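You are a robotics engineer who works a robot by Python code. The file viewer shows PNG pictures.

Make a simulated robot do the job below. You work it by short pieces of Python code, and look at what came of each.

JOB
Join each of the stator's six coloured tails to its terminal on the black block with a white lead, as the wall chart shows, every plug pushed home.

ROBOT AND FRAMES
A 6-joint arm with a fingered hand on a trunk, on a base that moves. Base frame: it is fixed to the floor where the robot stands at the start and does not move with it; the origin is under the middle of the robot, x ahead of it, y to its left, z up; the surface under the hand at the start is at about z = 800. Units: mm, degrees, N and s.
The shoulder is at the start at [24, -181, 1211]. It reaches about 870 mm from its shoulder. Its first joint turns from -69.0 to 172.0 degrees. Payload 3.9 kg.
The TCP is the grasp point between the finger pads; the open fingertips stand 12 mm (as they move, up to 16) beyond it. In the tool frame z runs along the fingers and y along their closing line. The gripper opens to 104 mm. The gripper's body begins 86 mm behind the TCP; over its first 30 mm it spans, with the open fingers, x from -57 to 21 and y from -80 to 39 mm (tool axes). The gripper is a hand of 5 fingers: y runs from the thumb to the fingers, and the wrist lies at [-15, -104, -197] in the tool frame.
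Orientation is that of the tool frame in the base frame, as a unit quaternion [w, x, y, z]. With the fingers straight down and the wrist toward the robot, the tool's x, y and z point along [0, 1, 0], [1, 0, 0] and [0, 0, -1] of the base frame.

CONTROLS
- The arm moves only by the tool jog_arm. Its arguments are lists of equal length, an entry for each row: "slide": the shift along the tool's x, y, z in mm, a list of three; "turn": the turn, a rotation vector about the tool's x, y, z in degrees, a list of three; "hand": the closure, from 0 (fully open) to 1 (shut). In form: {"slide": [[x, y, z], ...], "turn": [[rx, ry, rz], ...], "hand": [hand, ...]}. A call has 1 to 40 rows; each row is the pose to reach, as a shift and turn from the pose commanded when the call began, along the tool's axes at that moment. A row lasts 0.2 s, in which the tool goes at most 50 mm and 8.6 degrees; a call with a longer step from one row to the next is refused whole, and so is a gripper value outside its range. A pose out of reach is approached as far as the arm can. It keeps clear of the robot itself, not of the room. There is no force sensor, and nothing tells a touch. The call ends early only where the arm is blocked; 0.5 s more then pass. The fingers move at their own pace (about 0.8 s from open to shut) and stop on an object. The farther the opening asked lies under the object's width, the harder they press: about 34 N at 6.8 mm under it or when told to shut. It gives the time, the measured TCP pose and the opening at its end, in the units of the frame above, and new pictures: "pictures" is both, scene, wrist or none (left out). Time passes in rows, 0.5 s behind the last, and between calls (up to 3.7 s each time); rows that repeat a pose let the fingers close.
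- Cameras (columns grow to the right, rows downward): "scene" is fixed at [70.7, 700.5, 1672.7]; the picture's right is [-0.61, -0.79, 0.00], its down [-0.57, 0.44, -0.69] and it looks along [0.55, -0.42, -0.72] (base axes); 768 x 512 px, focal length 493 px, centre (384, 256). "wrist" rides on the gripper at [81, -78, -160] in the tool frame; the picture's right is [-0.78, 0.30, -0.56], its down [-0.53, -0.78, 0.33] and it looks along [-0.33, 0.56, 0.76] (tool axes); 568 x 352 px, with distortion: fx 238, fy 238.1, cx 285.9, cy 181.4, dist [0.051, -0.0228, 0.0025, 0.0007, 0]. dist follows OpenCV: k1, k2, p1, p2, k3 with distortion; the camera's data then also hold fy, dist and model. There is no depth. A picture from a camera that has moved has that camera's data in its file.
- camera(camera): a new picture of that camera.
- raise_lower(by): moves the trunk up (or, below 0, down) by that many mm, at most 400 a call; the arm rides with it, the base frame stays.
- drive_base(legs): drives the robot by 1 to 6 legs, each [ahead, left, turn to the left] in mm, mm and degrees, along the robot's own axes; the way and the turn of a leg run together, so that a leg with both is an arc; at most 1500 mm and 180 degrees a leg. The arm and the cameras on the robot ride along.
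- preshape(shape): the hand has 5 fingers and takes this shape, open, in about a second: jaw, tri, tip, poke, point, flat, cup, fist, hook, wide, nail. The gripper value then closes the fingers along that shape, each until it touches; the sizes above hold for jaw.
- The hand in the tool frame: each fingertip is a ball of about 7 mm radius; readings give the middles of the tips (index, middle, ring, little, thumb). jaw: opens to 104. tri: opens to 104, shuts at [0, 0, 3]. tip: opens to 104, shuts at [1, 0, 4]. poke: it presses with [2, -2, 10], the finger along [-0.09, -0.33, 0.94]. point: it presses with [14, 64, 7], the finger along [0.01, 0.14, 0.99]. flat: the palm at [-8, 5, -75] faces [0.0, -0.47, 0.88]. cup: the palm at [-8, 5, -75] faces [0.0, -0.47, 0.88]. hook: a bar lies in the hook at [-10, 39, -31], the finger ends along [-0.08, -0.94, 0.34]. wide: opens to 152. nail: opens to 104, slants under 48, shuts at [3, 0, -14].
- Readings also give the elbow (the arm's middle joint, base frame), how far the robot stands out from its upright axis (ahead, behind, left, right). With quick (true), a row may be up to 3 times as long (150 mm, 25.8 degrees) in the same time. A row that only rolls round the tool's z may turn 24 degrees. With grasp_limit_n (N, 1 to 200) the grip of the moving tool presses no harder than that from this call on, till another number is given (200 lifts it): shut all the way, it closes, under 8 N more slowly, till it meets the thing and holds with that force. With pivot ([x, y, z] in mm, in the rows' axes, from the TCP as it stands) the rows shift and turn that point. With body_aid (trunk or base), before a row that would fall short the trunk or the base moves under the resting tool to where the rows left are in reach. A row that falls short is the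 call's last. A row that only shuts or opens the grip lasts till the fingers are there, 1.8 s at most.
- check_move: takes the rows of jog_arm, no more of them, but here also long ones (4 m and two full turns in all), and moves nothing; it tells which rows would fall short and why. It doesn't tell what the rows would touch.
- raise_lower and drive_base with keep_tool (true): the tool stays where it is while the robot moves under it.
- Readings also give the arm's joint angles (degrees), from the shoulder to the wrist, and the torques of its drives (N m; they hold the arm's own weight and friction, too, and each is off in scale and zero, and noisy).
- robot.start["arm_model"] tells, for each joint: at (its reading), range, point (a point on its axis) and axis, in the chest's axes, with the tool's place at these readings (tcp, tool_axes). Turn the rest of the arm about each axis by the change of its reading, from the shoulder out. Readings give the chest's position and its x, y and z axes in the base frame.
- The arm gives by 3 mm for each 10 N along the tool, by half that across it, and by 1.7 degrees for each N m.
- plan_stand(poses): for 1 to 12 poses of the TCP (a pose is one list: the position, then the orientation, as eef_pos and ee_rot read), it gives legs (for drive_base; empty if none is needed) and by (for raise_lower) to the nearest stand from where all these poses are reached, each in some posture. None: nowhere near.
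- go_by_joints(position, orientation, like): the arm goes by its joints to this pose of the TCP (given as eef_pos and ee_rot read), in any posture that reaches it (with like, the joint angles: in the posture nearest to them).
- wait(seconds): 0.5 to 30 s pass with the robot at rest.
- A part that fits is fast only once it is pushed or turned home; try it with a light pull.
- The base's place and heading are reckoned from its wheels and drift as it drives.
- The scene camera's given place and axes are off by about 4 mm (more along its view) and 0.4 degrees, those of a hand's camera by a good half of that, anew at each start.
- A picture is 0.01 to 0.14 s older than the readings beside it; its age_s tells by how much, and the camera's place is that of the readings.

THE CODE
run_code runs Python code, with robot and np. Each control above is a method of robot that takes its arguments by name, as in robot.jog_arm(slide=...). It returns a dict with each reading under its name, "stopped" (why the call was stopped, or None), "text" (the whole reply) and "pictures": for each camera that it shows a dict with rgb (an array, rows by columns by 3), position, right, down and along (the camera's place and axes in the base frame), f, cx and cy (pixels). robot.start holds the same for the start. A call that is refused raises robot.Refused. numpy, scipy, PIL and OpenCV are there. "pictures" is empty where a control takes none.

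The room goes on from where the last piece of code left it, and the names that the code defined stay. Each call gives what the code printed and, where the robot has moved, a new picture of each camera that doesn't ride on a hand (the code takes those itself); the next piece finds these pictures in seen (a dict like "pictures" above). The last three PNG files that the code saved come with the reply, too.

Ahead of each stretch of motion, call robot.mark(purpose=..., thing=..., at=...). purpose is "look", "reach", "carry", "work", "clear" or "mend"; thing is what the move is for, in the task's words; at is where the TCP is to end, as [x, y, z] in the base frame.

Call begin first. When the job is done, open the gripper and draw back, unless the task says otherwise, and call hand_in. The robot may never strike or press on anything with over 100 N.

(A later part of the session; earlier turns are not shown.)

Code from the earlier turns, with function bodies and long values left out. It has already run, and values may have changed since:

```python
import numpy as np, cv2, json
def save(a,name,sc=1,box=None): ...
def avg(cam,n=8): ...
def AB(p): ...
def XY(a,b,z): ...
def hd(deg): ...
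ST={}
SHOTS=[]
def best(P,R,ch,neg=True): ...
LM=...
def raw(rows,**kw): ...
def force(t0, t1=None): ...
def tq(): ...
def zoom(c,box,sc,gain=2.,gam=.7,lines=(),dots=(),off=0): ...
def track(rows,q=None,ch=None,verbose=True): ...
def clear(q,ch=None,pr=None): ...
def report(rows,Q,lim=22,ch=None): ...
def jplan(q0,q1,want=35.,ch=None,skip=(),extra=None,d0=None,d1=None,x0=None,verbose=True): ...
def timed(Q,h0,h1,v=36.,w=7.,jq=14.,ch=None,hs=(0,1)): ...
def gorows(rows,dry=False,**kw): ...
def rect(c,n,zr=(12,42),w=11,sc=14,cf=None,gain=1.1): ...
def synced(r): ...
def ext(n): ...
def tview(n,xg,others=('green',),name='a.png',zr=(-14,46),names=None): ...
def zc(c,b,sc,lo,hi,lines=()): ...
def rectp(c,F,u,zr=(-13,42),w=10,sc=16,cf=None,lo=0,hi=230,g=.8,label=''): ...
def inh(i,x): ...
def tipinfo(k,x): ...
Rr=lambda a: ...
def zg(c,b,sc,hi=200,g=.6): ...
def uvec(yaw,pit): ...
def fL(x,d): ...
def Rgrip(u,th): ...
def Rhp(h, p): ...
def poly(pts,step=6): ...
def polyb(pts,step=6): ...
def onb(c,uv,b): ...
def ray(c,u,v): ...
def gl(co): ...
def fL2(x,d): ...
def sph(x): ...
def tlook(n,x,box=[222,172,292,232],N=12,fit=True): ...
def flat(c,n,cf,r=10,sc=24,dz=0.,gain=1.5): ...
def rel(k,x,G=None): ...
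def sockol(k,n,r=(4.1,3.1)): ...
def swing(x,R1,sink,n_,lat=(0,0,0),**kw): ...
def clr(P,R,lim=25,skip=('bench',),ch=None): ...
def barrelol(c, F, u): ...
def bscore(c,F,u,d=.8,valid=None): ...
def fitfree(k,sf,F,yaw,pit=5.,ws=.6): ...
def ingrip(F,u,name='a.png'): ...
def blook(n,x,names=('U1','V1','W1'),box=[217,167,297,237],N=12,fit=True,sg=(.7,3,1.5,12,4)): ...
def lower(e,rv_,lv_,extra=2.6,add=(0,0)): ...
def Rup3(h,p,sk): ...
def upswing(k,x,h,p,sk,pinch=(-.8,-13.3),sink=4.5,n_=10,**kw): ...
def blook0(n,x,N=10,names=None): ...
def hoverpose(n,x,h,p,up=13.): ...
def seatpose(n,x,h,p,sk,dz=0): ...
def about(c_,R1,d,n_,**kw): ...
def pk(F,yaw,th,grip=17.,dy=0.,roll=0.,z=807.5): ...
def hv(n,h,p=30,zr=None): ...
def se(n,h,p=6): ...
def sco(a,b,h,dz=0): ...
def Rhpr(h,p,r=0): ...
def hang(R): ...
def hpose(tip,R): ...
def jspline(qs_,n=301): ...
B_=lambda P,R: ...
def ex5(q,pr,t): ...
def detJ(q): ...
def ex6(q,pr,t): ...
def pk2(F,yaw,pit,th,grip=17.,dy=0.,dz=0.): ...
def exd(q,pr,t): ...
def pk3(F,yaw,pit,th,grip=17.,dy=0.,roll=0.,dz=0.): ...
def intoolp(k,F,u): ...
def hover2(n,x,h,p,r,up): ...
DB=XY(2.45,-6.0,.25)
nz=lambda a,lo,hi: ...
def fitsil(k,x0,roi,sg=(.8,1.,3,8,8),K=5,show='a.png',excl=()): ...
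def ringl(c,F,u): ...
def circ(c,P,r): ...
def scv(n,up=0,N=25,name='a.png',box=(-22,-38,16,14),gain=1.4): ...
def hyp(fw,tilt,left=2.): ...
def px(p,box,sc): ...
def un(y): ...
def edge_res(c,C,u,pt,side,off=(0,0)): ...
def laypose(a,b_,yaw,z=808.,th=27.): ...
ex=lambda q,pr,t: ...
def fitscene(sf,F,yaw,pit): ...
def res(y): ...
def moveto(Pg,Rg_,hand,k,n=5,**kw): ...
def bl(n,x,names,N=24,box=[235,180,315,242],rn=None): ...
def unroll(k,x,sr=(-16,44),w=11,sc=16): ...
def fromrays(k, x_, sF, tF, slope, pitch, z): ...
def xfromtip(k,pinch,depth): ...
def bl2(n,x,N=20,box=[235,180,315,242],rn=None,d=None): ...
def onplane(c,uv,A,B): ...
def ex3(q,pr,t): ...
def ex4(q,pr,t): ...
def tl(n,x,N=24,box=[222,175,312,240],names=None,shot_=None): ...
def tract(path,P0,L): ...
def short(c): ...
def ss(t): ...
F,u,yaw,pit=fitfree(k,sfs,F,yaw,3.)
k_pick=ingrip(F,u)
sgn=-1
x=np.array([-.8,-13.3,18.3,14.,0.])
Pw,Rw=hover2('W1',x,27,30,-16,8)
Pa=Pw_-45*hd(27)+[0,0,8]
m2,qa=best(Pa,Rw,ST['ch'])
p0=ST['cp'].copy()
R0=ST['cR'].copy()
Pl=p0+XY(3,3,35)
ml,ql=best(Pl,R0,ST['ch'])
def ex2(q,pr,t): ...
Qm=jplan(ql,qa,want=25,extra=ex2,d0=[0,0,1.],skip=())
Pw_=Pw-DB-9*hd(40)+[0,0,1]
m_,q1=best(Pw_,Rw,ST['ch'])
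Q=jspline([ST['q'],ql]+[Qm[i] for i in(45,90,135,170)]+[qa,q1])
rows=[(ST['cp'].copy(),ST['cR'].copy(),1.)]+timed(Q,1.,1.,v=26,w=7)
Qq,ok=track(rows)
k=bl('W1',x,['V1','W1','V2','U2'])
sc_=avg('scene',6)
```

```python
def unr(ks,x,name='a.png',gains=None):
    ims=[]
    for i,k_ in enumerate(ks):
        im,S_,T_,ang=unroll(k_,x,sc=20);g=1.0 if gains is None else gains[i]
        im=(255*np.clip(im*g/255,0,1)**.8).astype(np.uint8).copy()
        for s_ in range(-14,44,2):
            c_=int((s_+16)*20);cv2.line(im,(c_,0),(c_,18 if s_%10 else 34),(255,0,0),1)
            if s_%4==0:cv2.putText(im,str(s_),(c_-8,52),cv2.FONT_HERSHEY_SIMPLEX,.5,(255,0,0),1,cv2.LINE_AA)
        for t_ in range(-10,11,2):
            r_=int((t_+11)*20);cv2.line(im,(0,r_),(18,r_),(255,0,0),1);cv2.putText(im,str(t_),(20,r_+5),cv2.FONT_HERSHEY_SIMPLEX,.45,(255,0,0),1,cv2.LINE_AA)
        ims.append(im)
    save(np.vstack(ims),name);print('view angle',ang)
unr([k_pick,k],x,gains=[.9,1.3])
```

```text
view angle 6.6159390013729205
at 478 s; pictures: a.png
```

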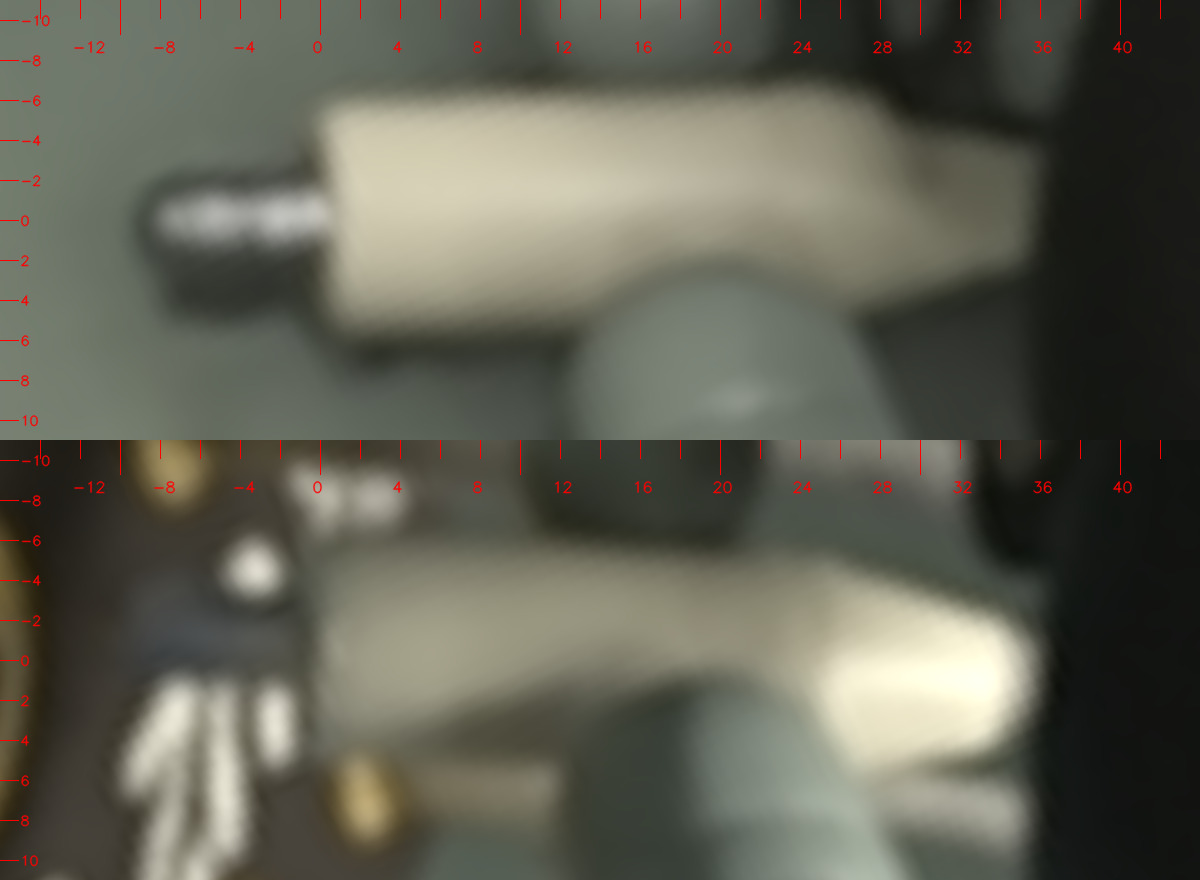

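```python
x1=fromrays(k,x,0.,-.8,.05,13.,-11.6);print(x1)
rv_,lv_,e=rel(k,x1)
robot.mark(purpose='carry',thing='left plug of the last white lead into terminal W1',at=[float(v) for v in ST['cp']-e[0]*rv_-e[1]*lv_-[0,0,e[2]]])
lower(e,rv_,lv_,extra=-3.2,add=(-.7,0))
k=bl('W1',x1,['V1','W1','V2','U2'])
```

```text
[ -0.1 -11.6  17.7  13.    2.6]
tip-lip ray,left,z [-8.2  3.7 10.6] slope 0.36 | if on the lip: ray 27.4 left 4.5
t 478.7 stopped None pos [691.0, 450.6, 925.7] AB [775.1 282.3 925.7] gap 6.5 tips [3.6, 8.8, -14.2] [3.0, -13.4, -15.8] 
  q [21.8, 24.9, 0.0, 99.1, 46.9, -64.1, -103.9] tq [11.25, 7.46, 0.86, 6.11, -0.27, 1.14, -0.02] chest [75.6, 88.4, 1236.4]
  miss [ 0.1 -1.4  2. ] [0.2 0.1 0. ]
[-1.3 -1.2  0.8]
camera shift (a,b,z) [2.51, -4.55, -0.55] corr 0.844 ['V1', 'W1', 'V2', 'U2']
# 207 axis at x=3 [  3.   -7.  -21.2] tips [3.6, 8.8, -14.2] [3.0, -13.4, -15.8] pinch h 34.3 rigid-cmd [-1.  -1.6  1.7]
tip-lip ray,left,z [1.  0.7 2.3] slope 0.33 | if on the lip: ray 8.8 left 0.7
at 479 s; pictures: scene, a.png, b.png
```

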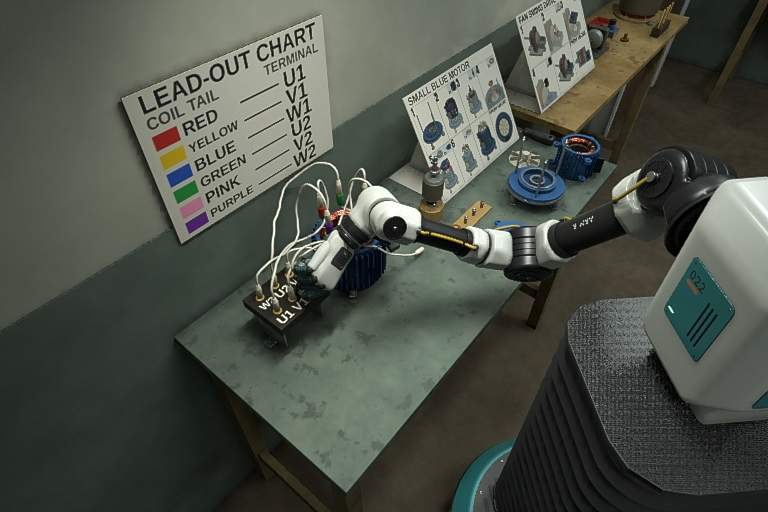

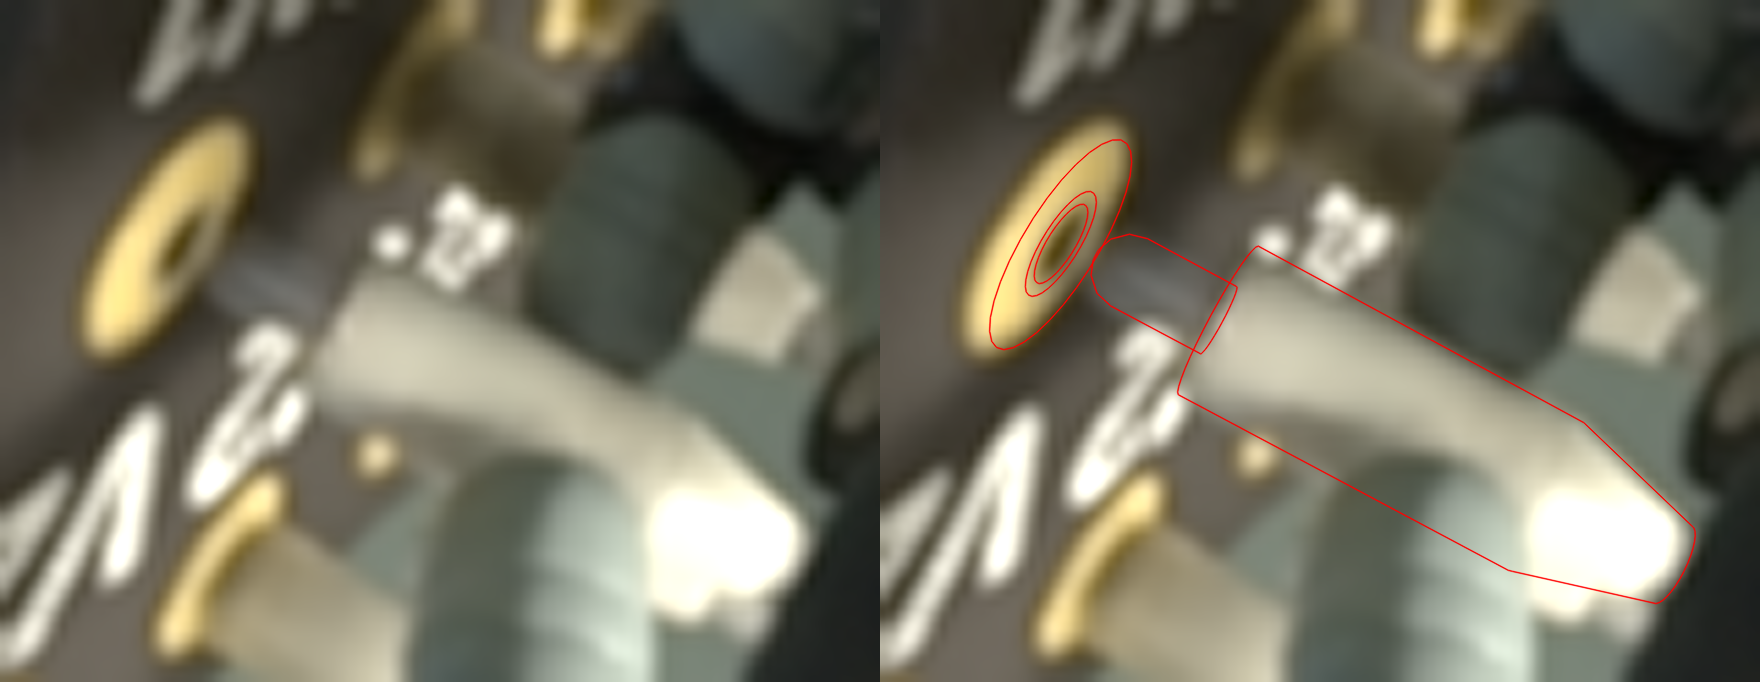

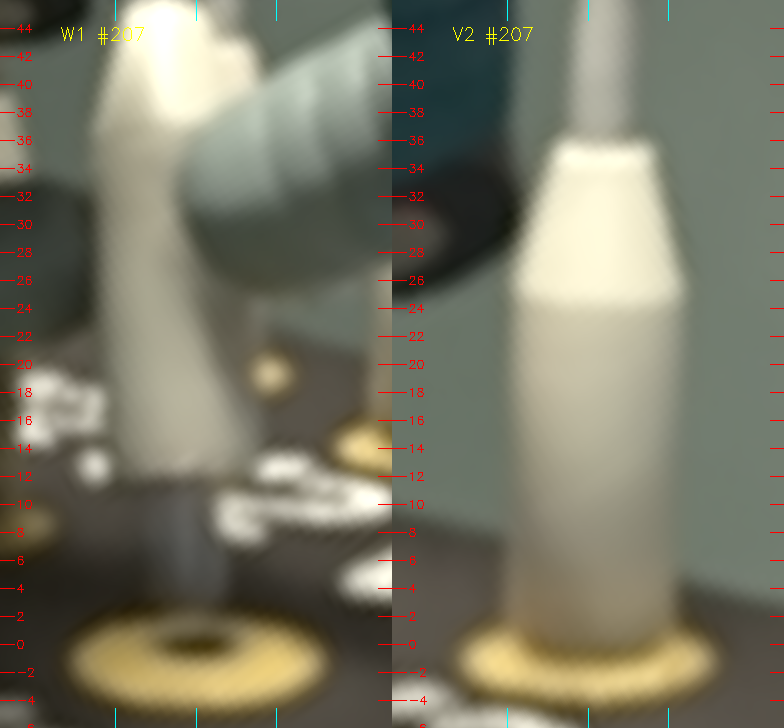

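```python
rv_,lv_,e=rel(k,x1)
e[1]=.4
lower(e,rv_,lv_,extra=2.8,add=(-1.0,0))
k=bl('W1',x1,['V1','W1','V2','U2'])
```

```text
tip-lip ray,left,z [1.  0.7 2.3] slope 0.33 | if on the lip: ray 8.8 left 0.7
t 480.0 stopped None pos [689.0, 449.2, 920.4] AB [772.9 281.3 920.4] gap 6.1 tips [3.6, 8.8, -14.2] [1.8, -12.3, -16.9] 
  q [21.1, 25.2, 0.0, 99.0, 47.3, -63.4, -104.3] tq [8.91, 7.78, 0.5, 4.94, -0.46, 0.51, 0.11] chest [75.2, 88.5, 1236.4]
  miss [-1.6 -0.7  1.8] [0.2 0.1 0.2]
[-0.6  1.1  3.1]
camera shift (a,b,z) [3.55, -6.48, -0.1] corr 0.795 ['V1', 'W1', 'V2', 'U2']
# 208 axis at x=3 [  3.   -5.3 -18.9] tips [3.6, 8.8, -14.2] [1.8, -12.3, -16.9] pinch h 28.5 rigid-cmd [-2.2  0.   2.1]
tip-lip ray,left,z [-1.3  0.2 -2. ] slope 0.3 | if on the lip: ray -7.9 left 0.2
at 480 s; pictures: scene, a.png, b.png
```

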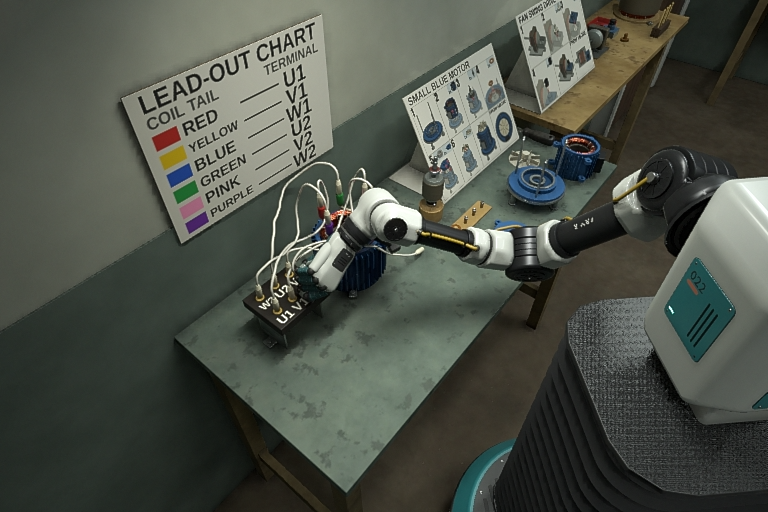

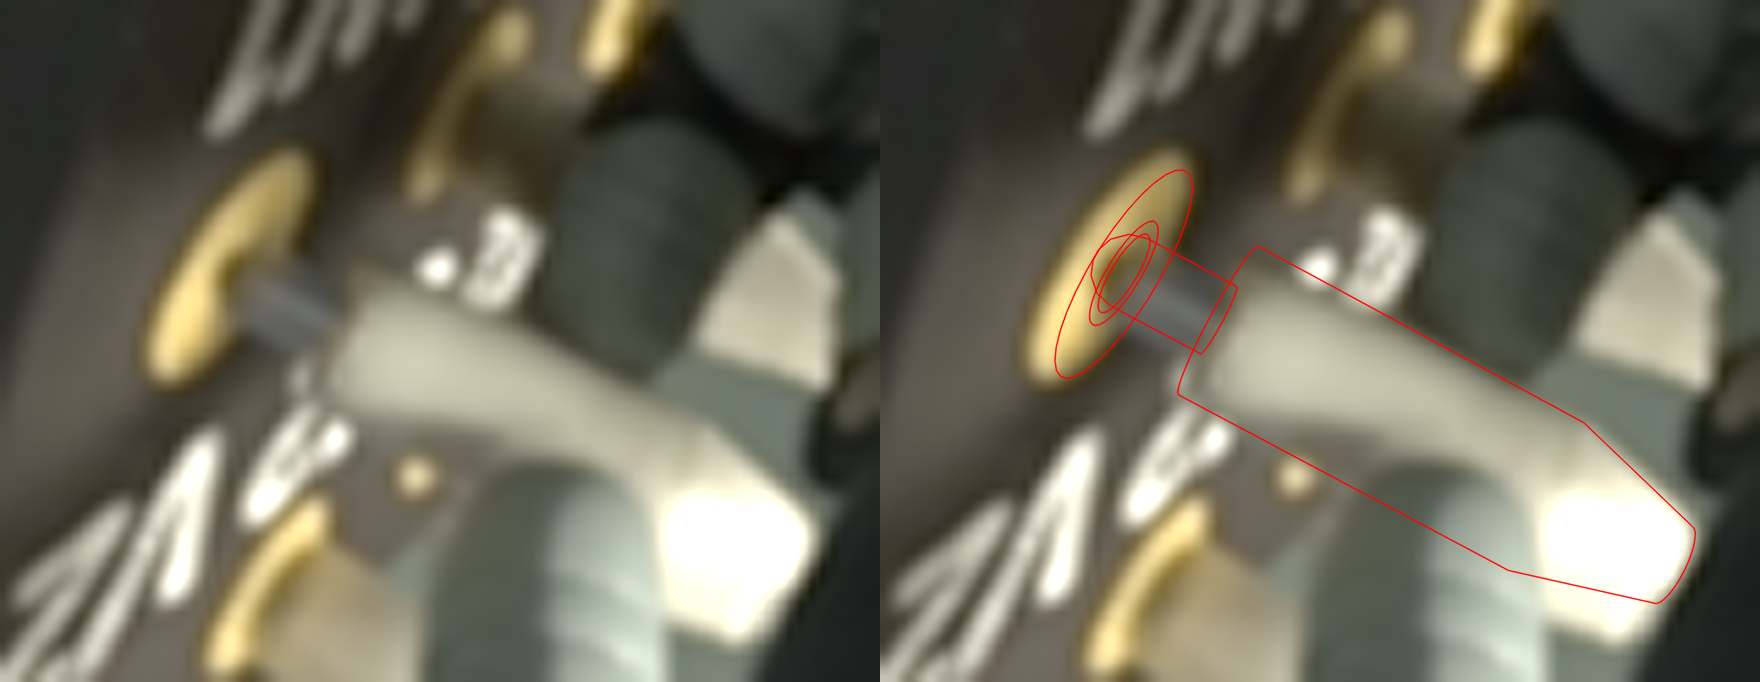

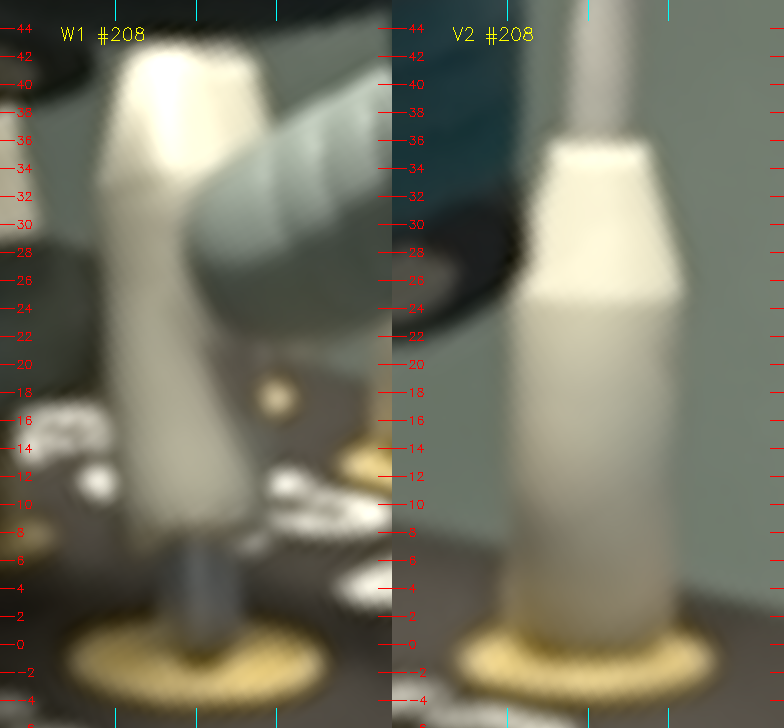

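```python
for s_ in SHOTS[165:]:
    if 'Gs' in s_:
        g=AB(s_['Gs']);nm=min(['V1','W1','V2','U2','U1','W2','pink','yellow','blue','red','green','purple'],key=lambda n:np.linalg.norm(LM[n]-s_['Gs']))
        print(s_['id'],nm,AB(s_['p']).round(1),s_['tips'][0],s_['tips'][4])
```

```text
165 V1 [772.7 314.5 923.5] [3.9, 7.5, -14.1] [4.1, -10.7, -14.8]
166 V1 [772.7 314.5 923.5] [3.9, 7.5, -14.1] [4.1, -10.7, -14.8]
167 V1 [771.7 316.3 922.2] [3.6, 8.8, -13.9] [1.9, -11.4, -14.6]
169 V1 [769.2 314.2 918.8] [3.6, 8.8, -13.9] [-0.2, -10.3, -15.3]
171 V1 [770.  312.1 928.2] [3.6, 6.7, -15.1] [2.0, -12.1, -14.8]
177 V1 [775.9 321.9 936.7] [5.0, 8.3, -13.1] [4.7, -12.2, -15.5]
178 V1 [775.7 321.9 936.6] [5.0, 8.3, -13.1] [4.7, -12.2, -15.5]
179 V1 [775.4 321.9 936.7] [5.0, 8.3, -13.1] [4.7, -12.2, -15.5]
180 V1 [777.3 331.  929.2] [5.0, 8.3, -13.1] [4.7, -12.2, -15.5]
181 V1 [777.2 331.  929.2] [5.0, 8.3, -13.1] [4.7, -12.2, -15.5]
182 V1 [777.9 329.3 926. ] [5.0, 8.3, -13.1] [4.7, -12.2, -15.5]
183 V1 [778.1 330.5 920.4] [5.0, 8.3, -13.1] [2.5, -12.1, -15.9]
184 V1 [776.2 326.  924.4] [5.0, 8.3, -13.1] [2.5, -12.1, -15.9]
185 V1 [774.4 326.8 920.5] [5.0, 8.3, -13.1] [2.5, -12.1, -15.9]
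186 V1 [771.3 316.7 923.5] [5.0, 8.3, -13.1] [2.8, -12.7, -15.2]
187 V1 [770.3 313.8 915.8] [4.1, 7.6, -12.8] [2.3, -11.7, -15.2]
188 V1 [770.3 312.9 918.1] [4.1, 7.6, -12.8] [4.2, -12.2, -14.4]
189 V1 [709.1 279.9 934.7] [2.3, 15.0, -14.0] [3.1, -15.8, -15.3]
193 pink [ 767.8   69.2 1020.5] [4.2, 9.2, -14.0] [3.5, -10.6, -16.6]
194 pink [ 768.6   73.3 1008.4] [4.2, 9.2, -14.0] [3.5, -10.6, -16.6]
195 pink [ 768.3   70.  1004.5] [4.2, 9.2, -14.0] [3.8, -11.5, -15.8]
196 pink [ 753.4   72.  1009. ] [4.2, 9.2, -14.0] [2.1, -12.5, -15.0]
197 pink [ 753.1   72.3 1000.9] [4.2, 9.2, -14.0] [2.2, -11.7, -16.3]
198 pink [ 753.2   71.8 1004.3] [4.8, 7.3, -14.8] [4.1, -12.8, -14.1]
206 W1 [767.  277.1 932.1] [3.6, 8.8, -14.2] [3.0, -13.4, -15.8]
207 W1 [774.3 282.  925.4] [3.6, 8.8, -14.2] [3.0, -13.4, -15.8]
208 W1 [772.4 281.7 920.7] [3.6, 8.8, -14.2] [1.8, -12.3, -16.9]
at 480 s; pictures: none, as the robot has not moved
```

```python
ims=[]
for i,n in((182,'V1'),(183,'V1'),(185,'V1'),(186,'V1'),(167,'V1'),(207,'W1'),(208,'W1')):
    s_=SHOTS[i];ims.append(rect(s_,n,zr=(-6,16),w=10,sc=24,cf=s_['kr'],gain=1.5))
ims.append(ims[-1]*0)
save(np.vstack([np.hstack(ims[:4]),np.hstack(ims[4:])]),'a.png')
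```

```text
at 480 s; pictures: a.png
```

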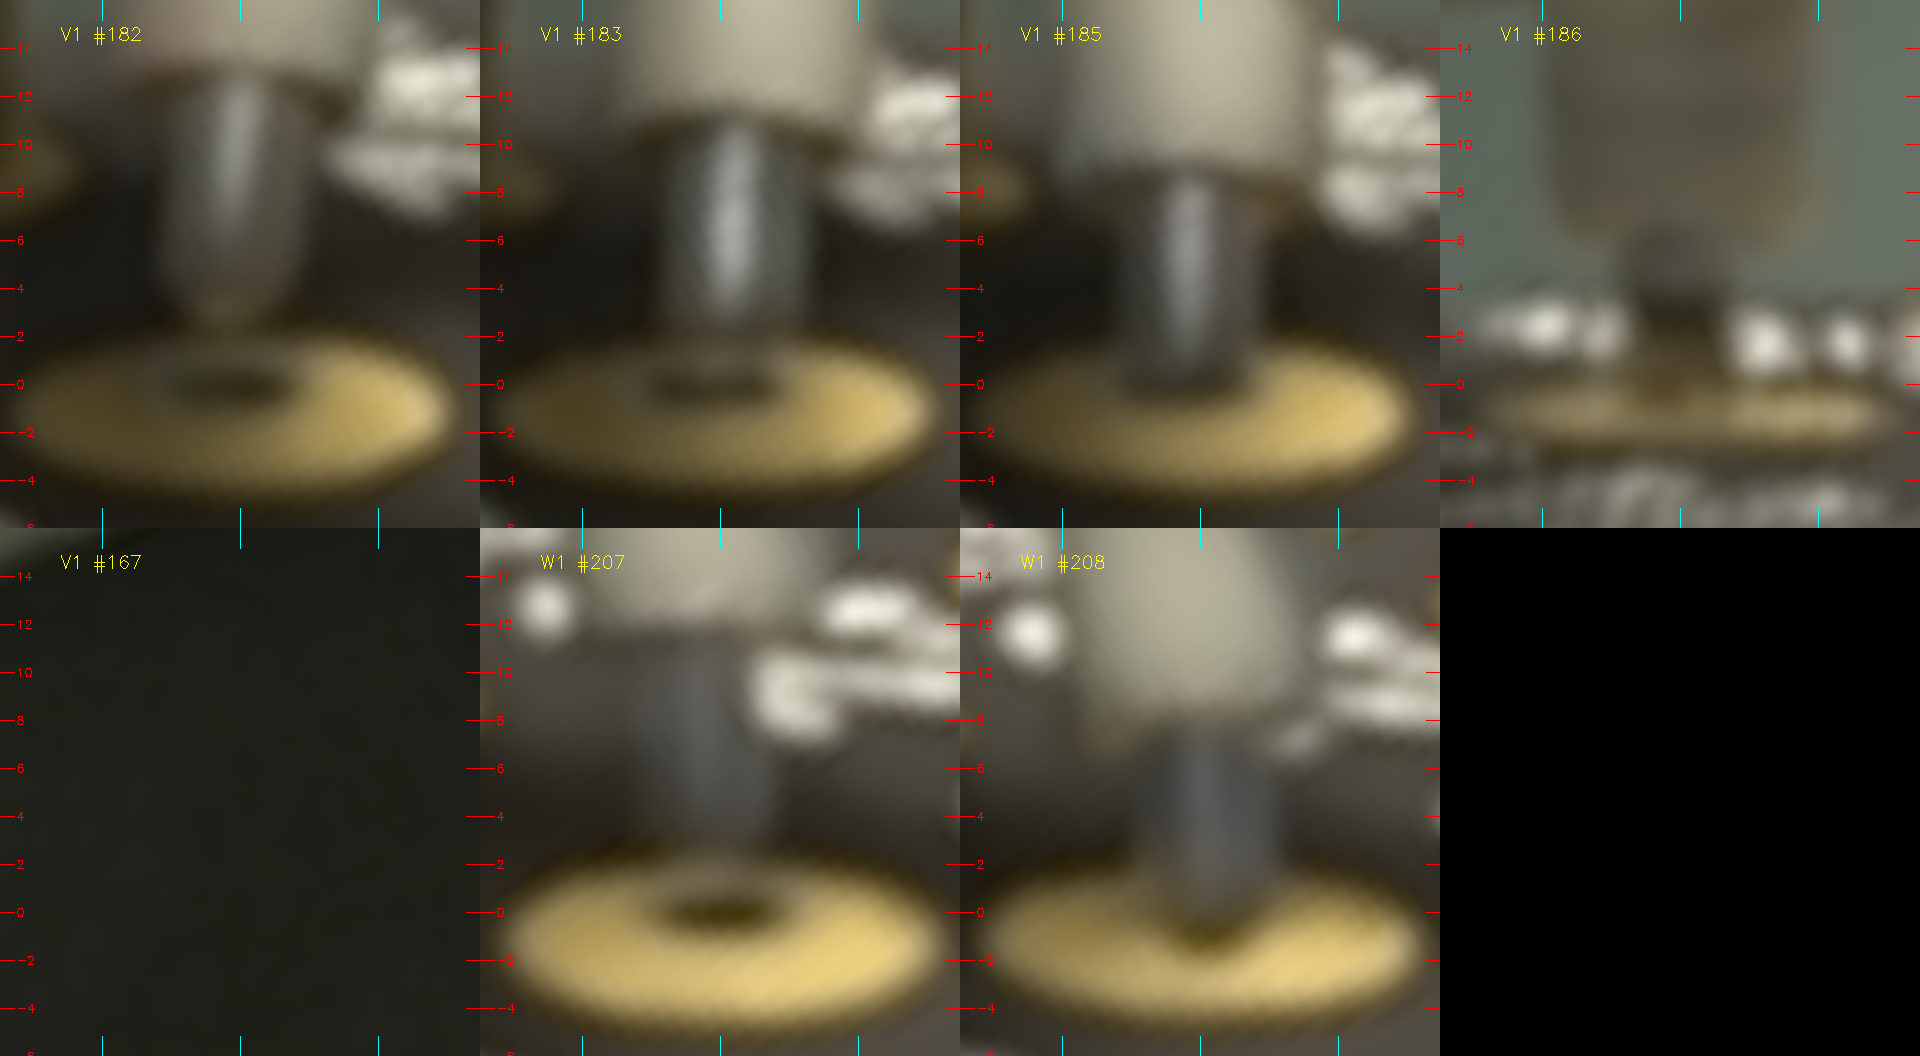

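```python
rv_,lv_,e=rel(k,x1)
p0=ST['cp'].copy()
robot.mark(purpose='mend',thing='left plug of the last white lead: pin from the ring into the bore of W1',at=[float(v) for v in p0+4.6*rv_-[0,0,.8]])
raw([(p0+a_*rv_+b_*lv_+[0,0,z_],None,1.) for a_,b_,z_ in((0,0,2.8),(1.2,0,4.2),(3.4,.2,4.2),(4.6,.3,3.2),(4.6,.3,1.),(4.6,.3,-.8))]);print(force(ST['t0']))
k=bl('W1',x1,['V1','W1','V2','U2'])
save(np.hstack([rect(s_,'W1',zr=(-6,16),w=10,sc=24,cf=s_['kr'],gain=1.5) for s_ in (SHOTS[207],SHOTS[208],k)]),'b.png')
```

```text
tip-lip ray,left,z [-1.3  0.2 -2. ] slope 0.3 | if on the lip: ray -7.9 left 0.2
t 481.8 stopped None pos [690.3, 453.1, 921.0] AB [775.  284.9 921. ] gap 5.7 tips [3.6, 8.8, -14.2] [1.8, -12.5, -14.3] 
  q [22.1, 24.4, 0.0, 98.0, 46.8, -63.6, -104.8] tq [10.08, 7.81, 0.62, 4.51, -0.19, 0.46, 0.08] chest [75.7, 89.4, 1237.4]
  miss [-1.5 -1.3  3.2] [0.2 0.1 0.1]
[-0.8 -0.2  3.4]
camera shift (a,b,z) [2.83, -6.1, 0.22] corr 0.805 ['V1', 'W1', 'V2', 'U2']
# 209 axis at x=3 [  3.   -7.9 -23. ] tips [3.6, 8.8, -14.2] [1.8, -12.5, -14.3] pinch h 32.0 rigid-cmd [-1.9 -0.8  3.5]
tip-lip ray,left,z [ 2.7  0.7 -1.1] slope 0.31 | if on the lip: ray -0.9 left 0.7
at 482 s; pictures: scene, a.png, b.png
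```

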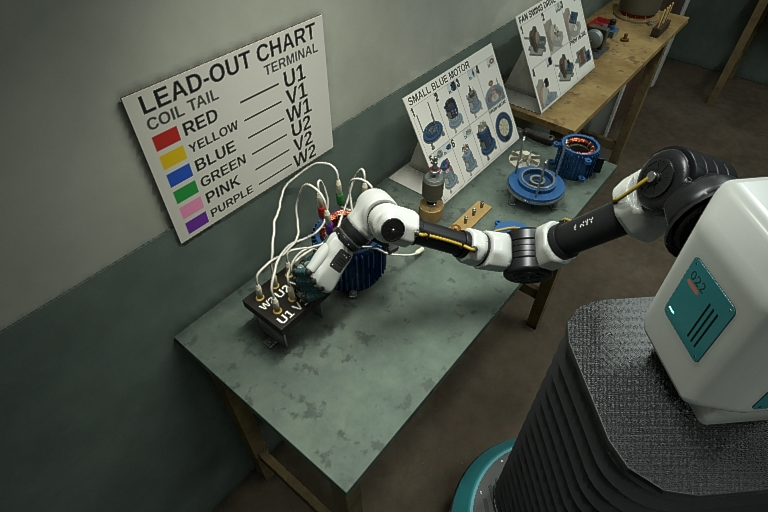

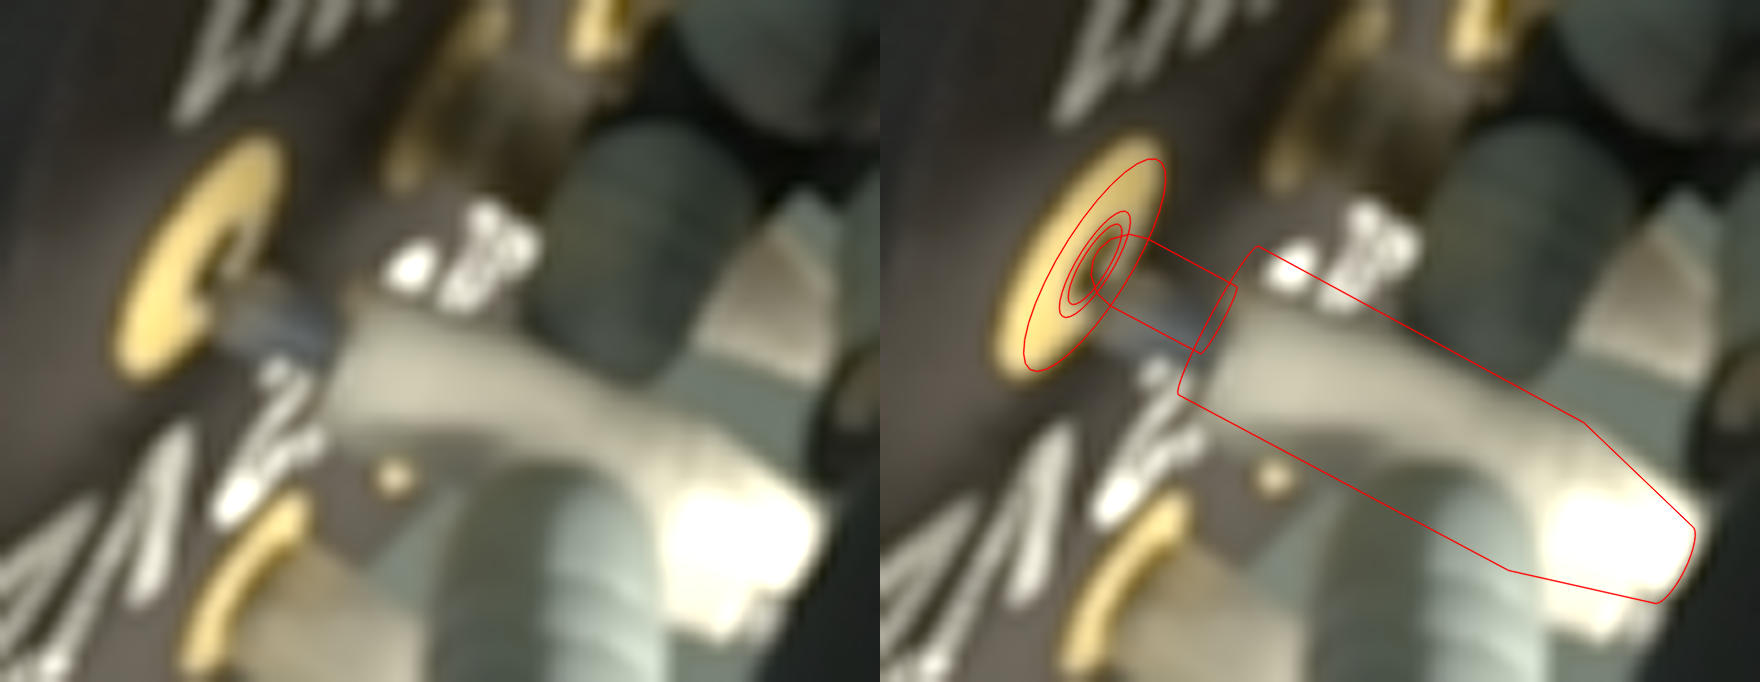

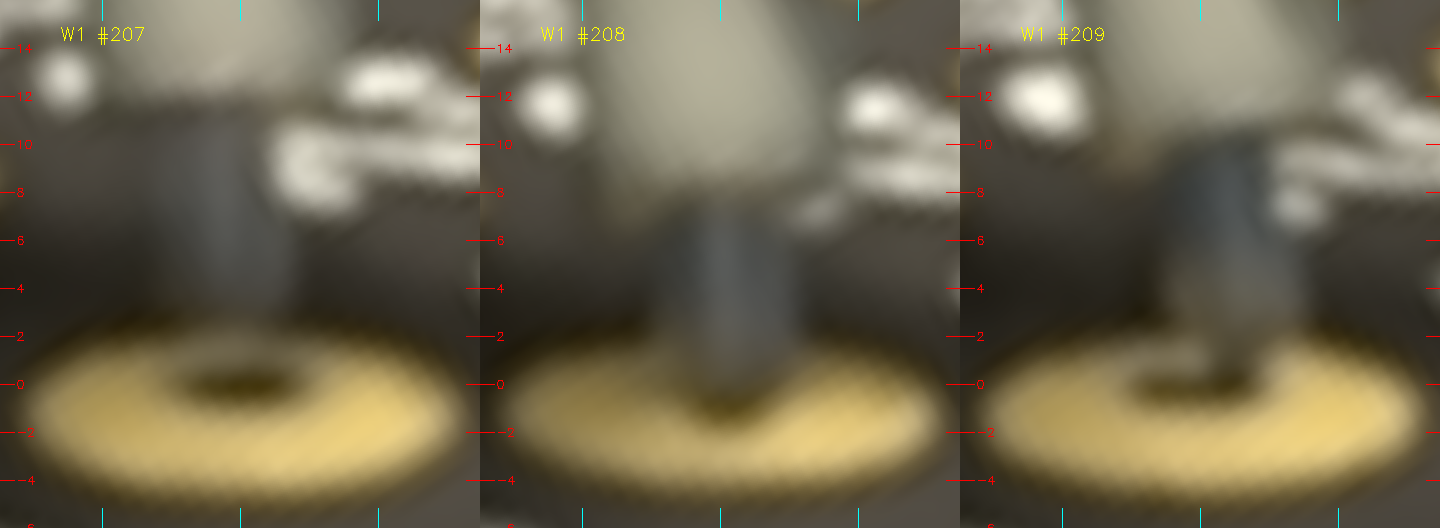

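```python
unr([SHOTS[207],SHOTS[208],k],x1,gains=[1.5,1.5,1.5])
for s_ in (SHOTS[206],SHOTS[207],SHOTS[208],k):
    print(s_['id'],AB(s_['p']),AB(s_['cp']),AB(s_['kr']['position']),AB(s_['d']))
print(ST['t0'],tq())
```

```text
view angle 6.362157883055967
206 [767.  277.1 932.1] [768.1 279.3 931.1] [663.8 108.8 965.2] [ 2.2 -5.8  1. ]
207 [774.3 282.  925.4] [775.3 283.6 923.7] [671.2 115.  956.9] [ 2.5 -4.6 -0.6]
208 [772.4 281.7 920.7] [774.6 281.7 918.6] [670.7 112.5 952.6] [ 3.6 -6.5 -0.1]
209 [774.8 285.  921.3] [776.8 285.7 917.8] [672.2 116.2 953.2] [ 2.8 -6.1  0.2]
[10.8  8.1  6.4 -0.2  1.1  0. ] [10.1  7.8  4.5 -0.2  0.5  0.1]
at 482 s; pictures: a.png
```

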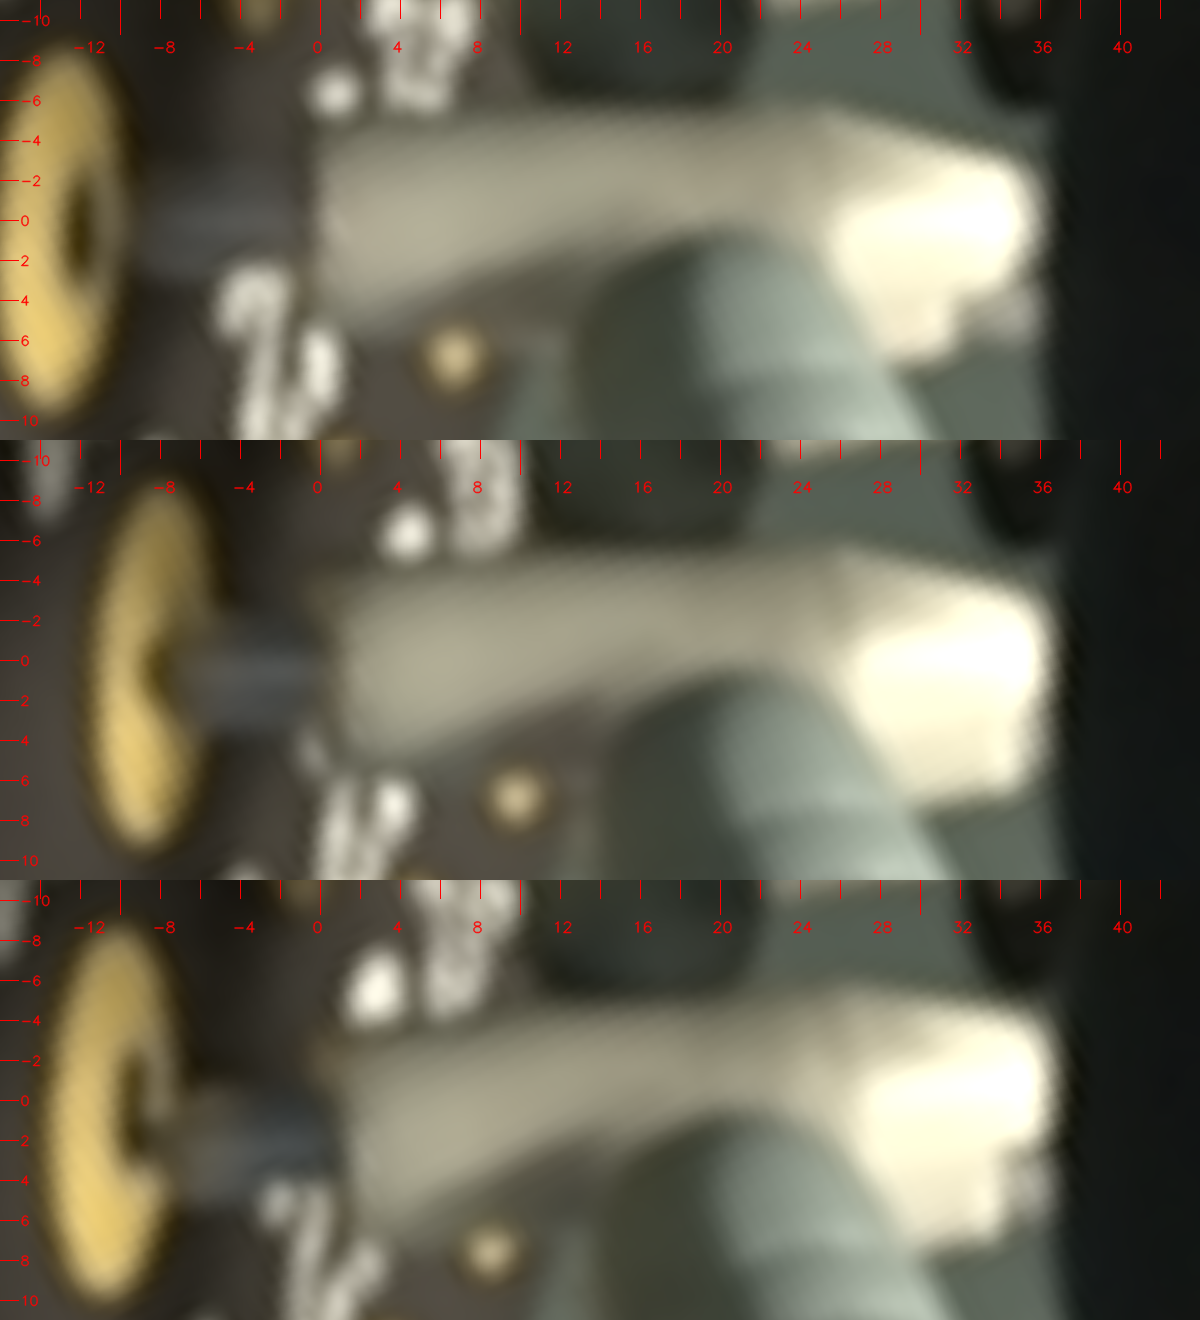

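```python
for s_ in (SHOTS[207],SHOTS[208],k):
    print(s_['id'],{k_:(round(v[0],1),v[1]) for k_,v in clear(ST['q'],None,(s_['p']+s_['d'],s_['R'])).items() if v[0]<14})
unr([SHOTS[182],SHOTS[183],SHOTS[184],SHOTS[185]],x1,name='b.png',gains=[1.5]*4)
save(np.vstack([zoom(s_,[200,110,380,260],6,gain=1.8) for s_ in (SHOTS[208],k)]),'a.png')
sc_=avg('scene',10);save(zoom(sc_,[270,240,350,320],13,gain=1.4),'s.png')
```

```text
207 {'plug V1': (4.3, 'iDIP'), 'cord L6': (2.8, 'cDIP'), 'cord V2': (5.6, 'tMCP')}
208 {'block': (11.0, 'iDIP'), 'plug V1': (6.1, 'iDIP'), 'cord L6': (5.3, 'cDIP'), 'cord V2': (5.2, 'tMCP')}
209 {'block': (11.8, 'iDIP'), 'plug V1': (3.0, 'iDIP'), 'cord L6': (3.0, 'cDIP'), 'cord V2': (5.7, 'tMCP')}
view angle 6.362157883055963
at 482 s; pictures: b.png, a.png, s.png
```

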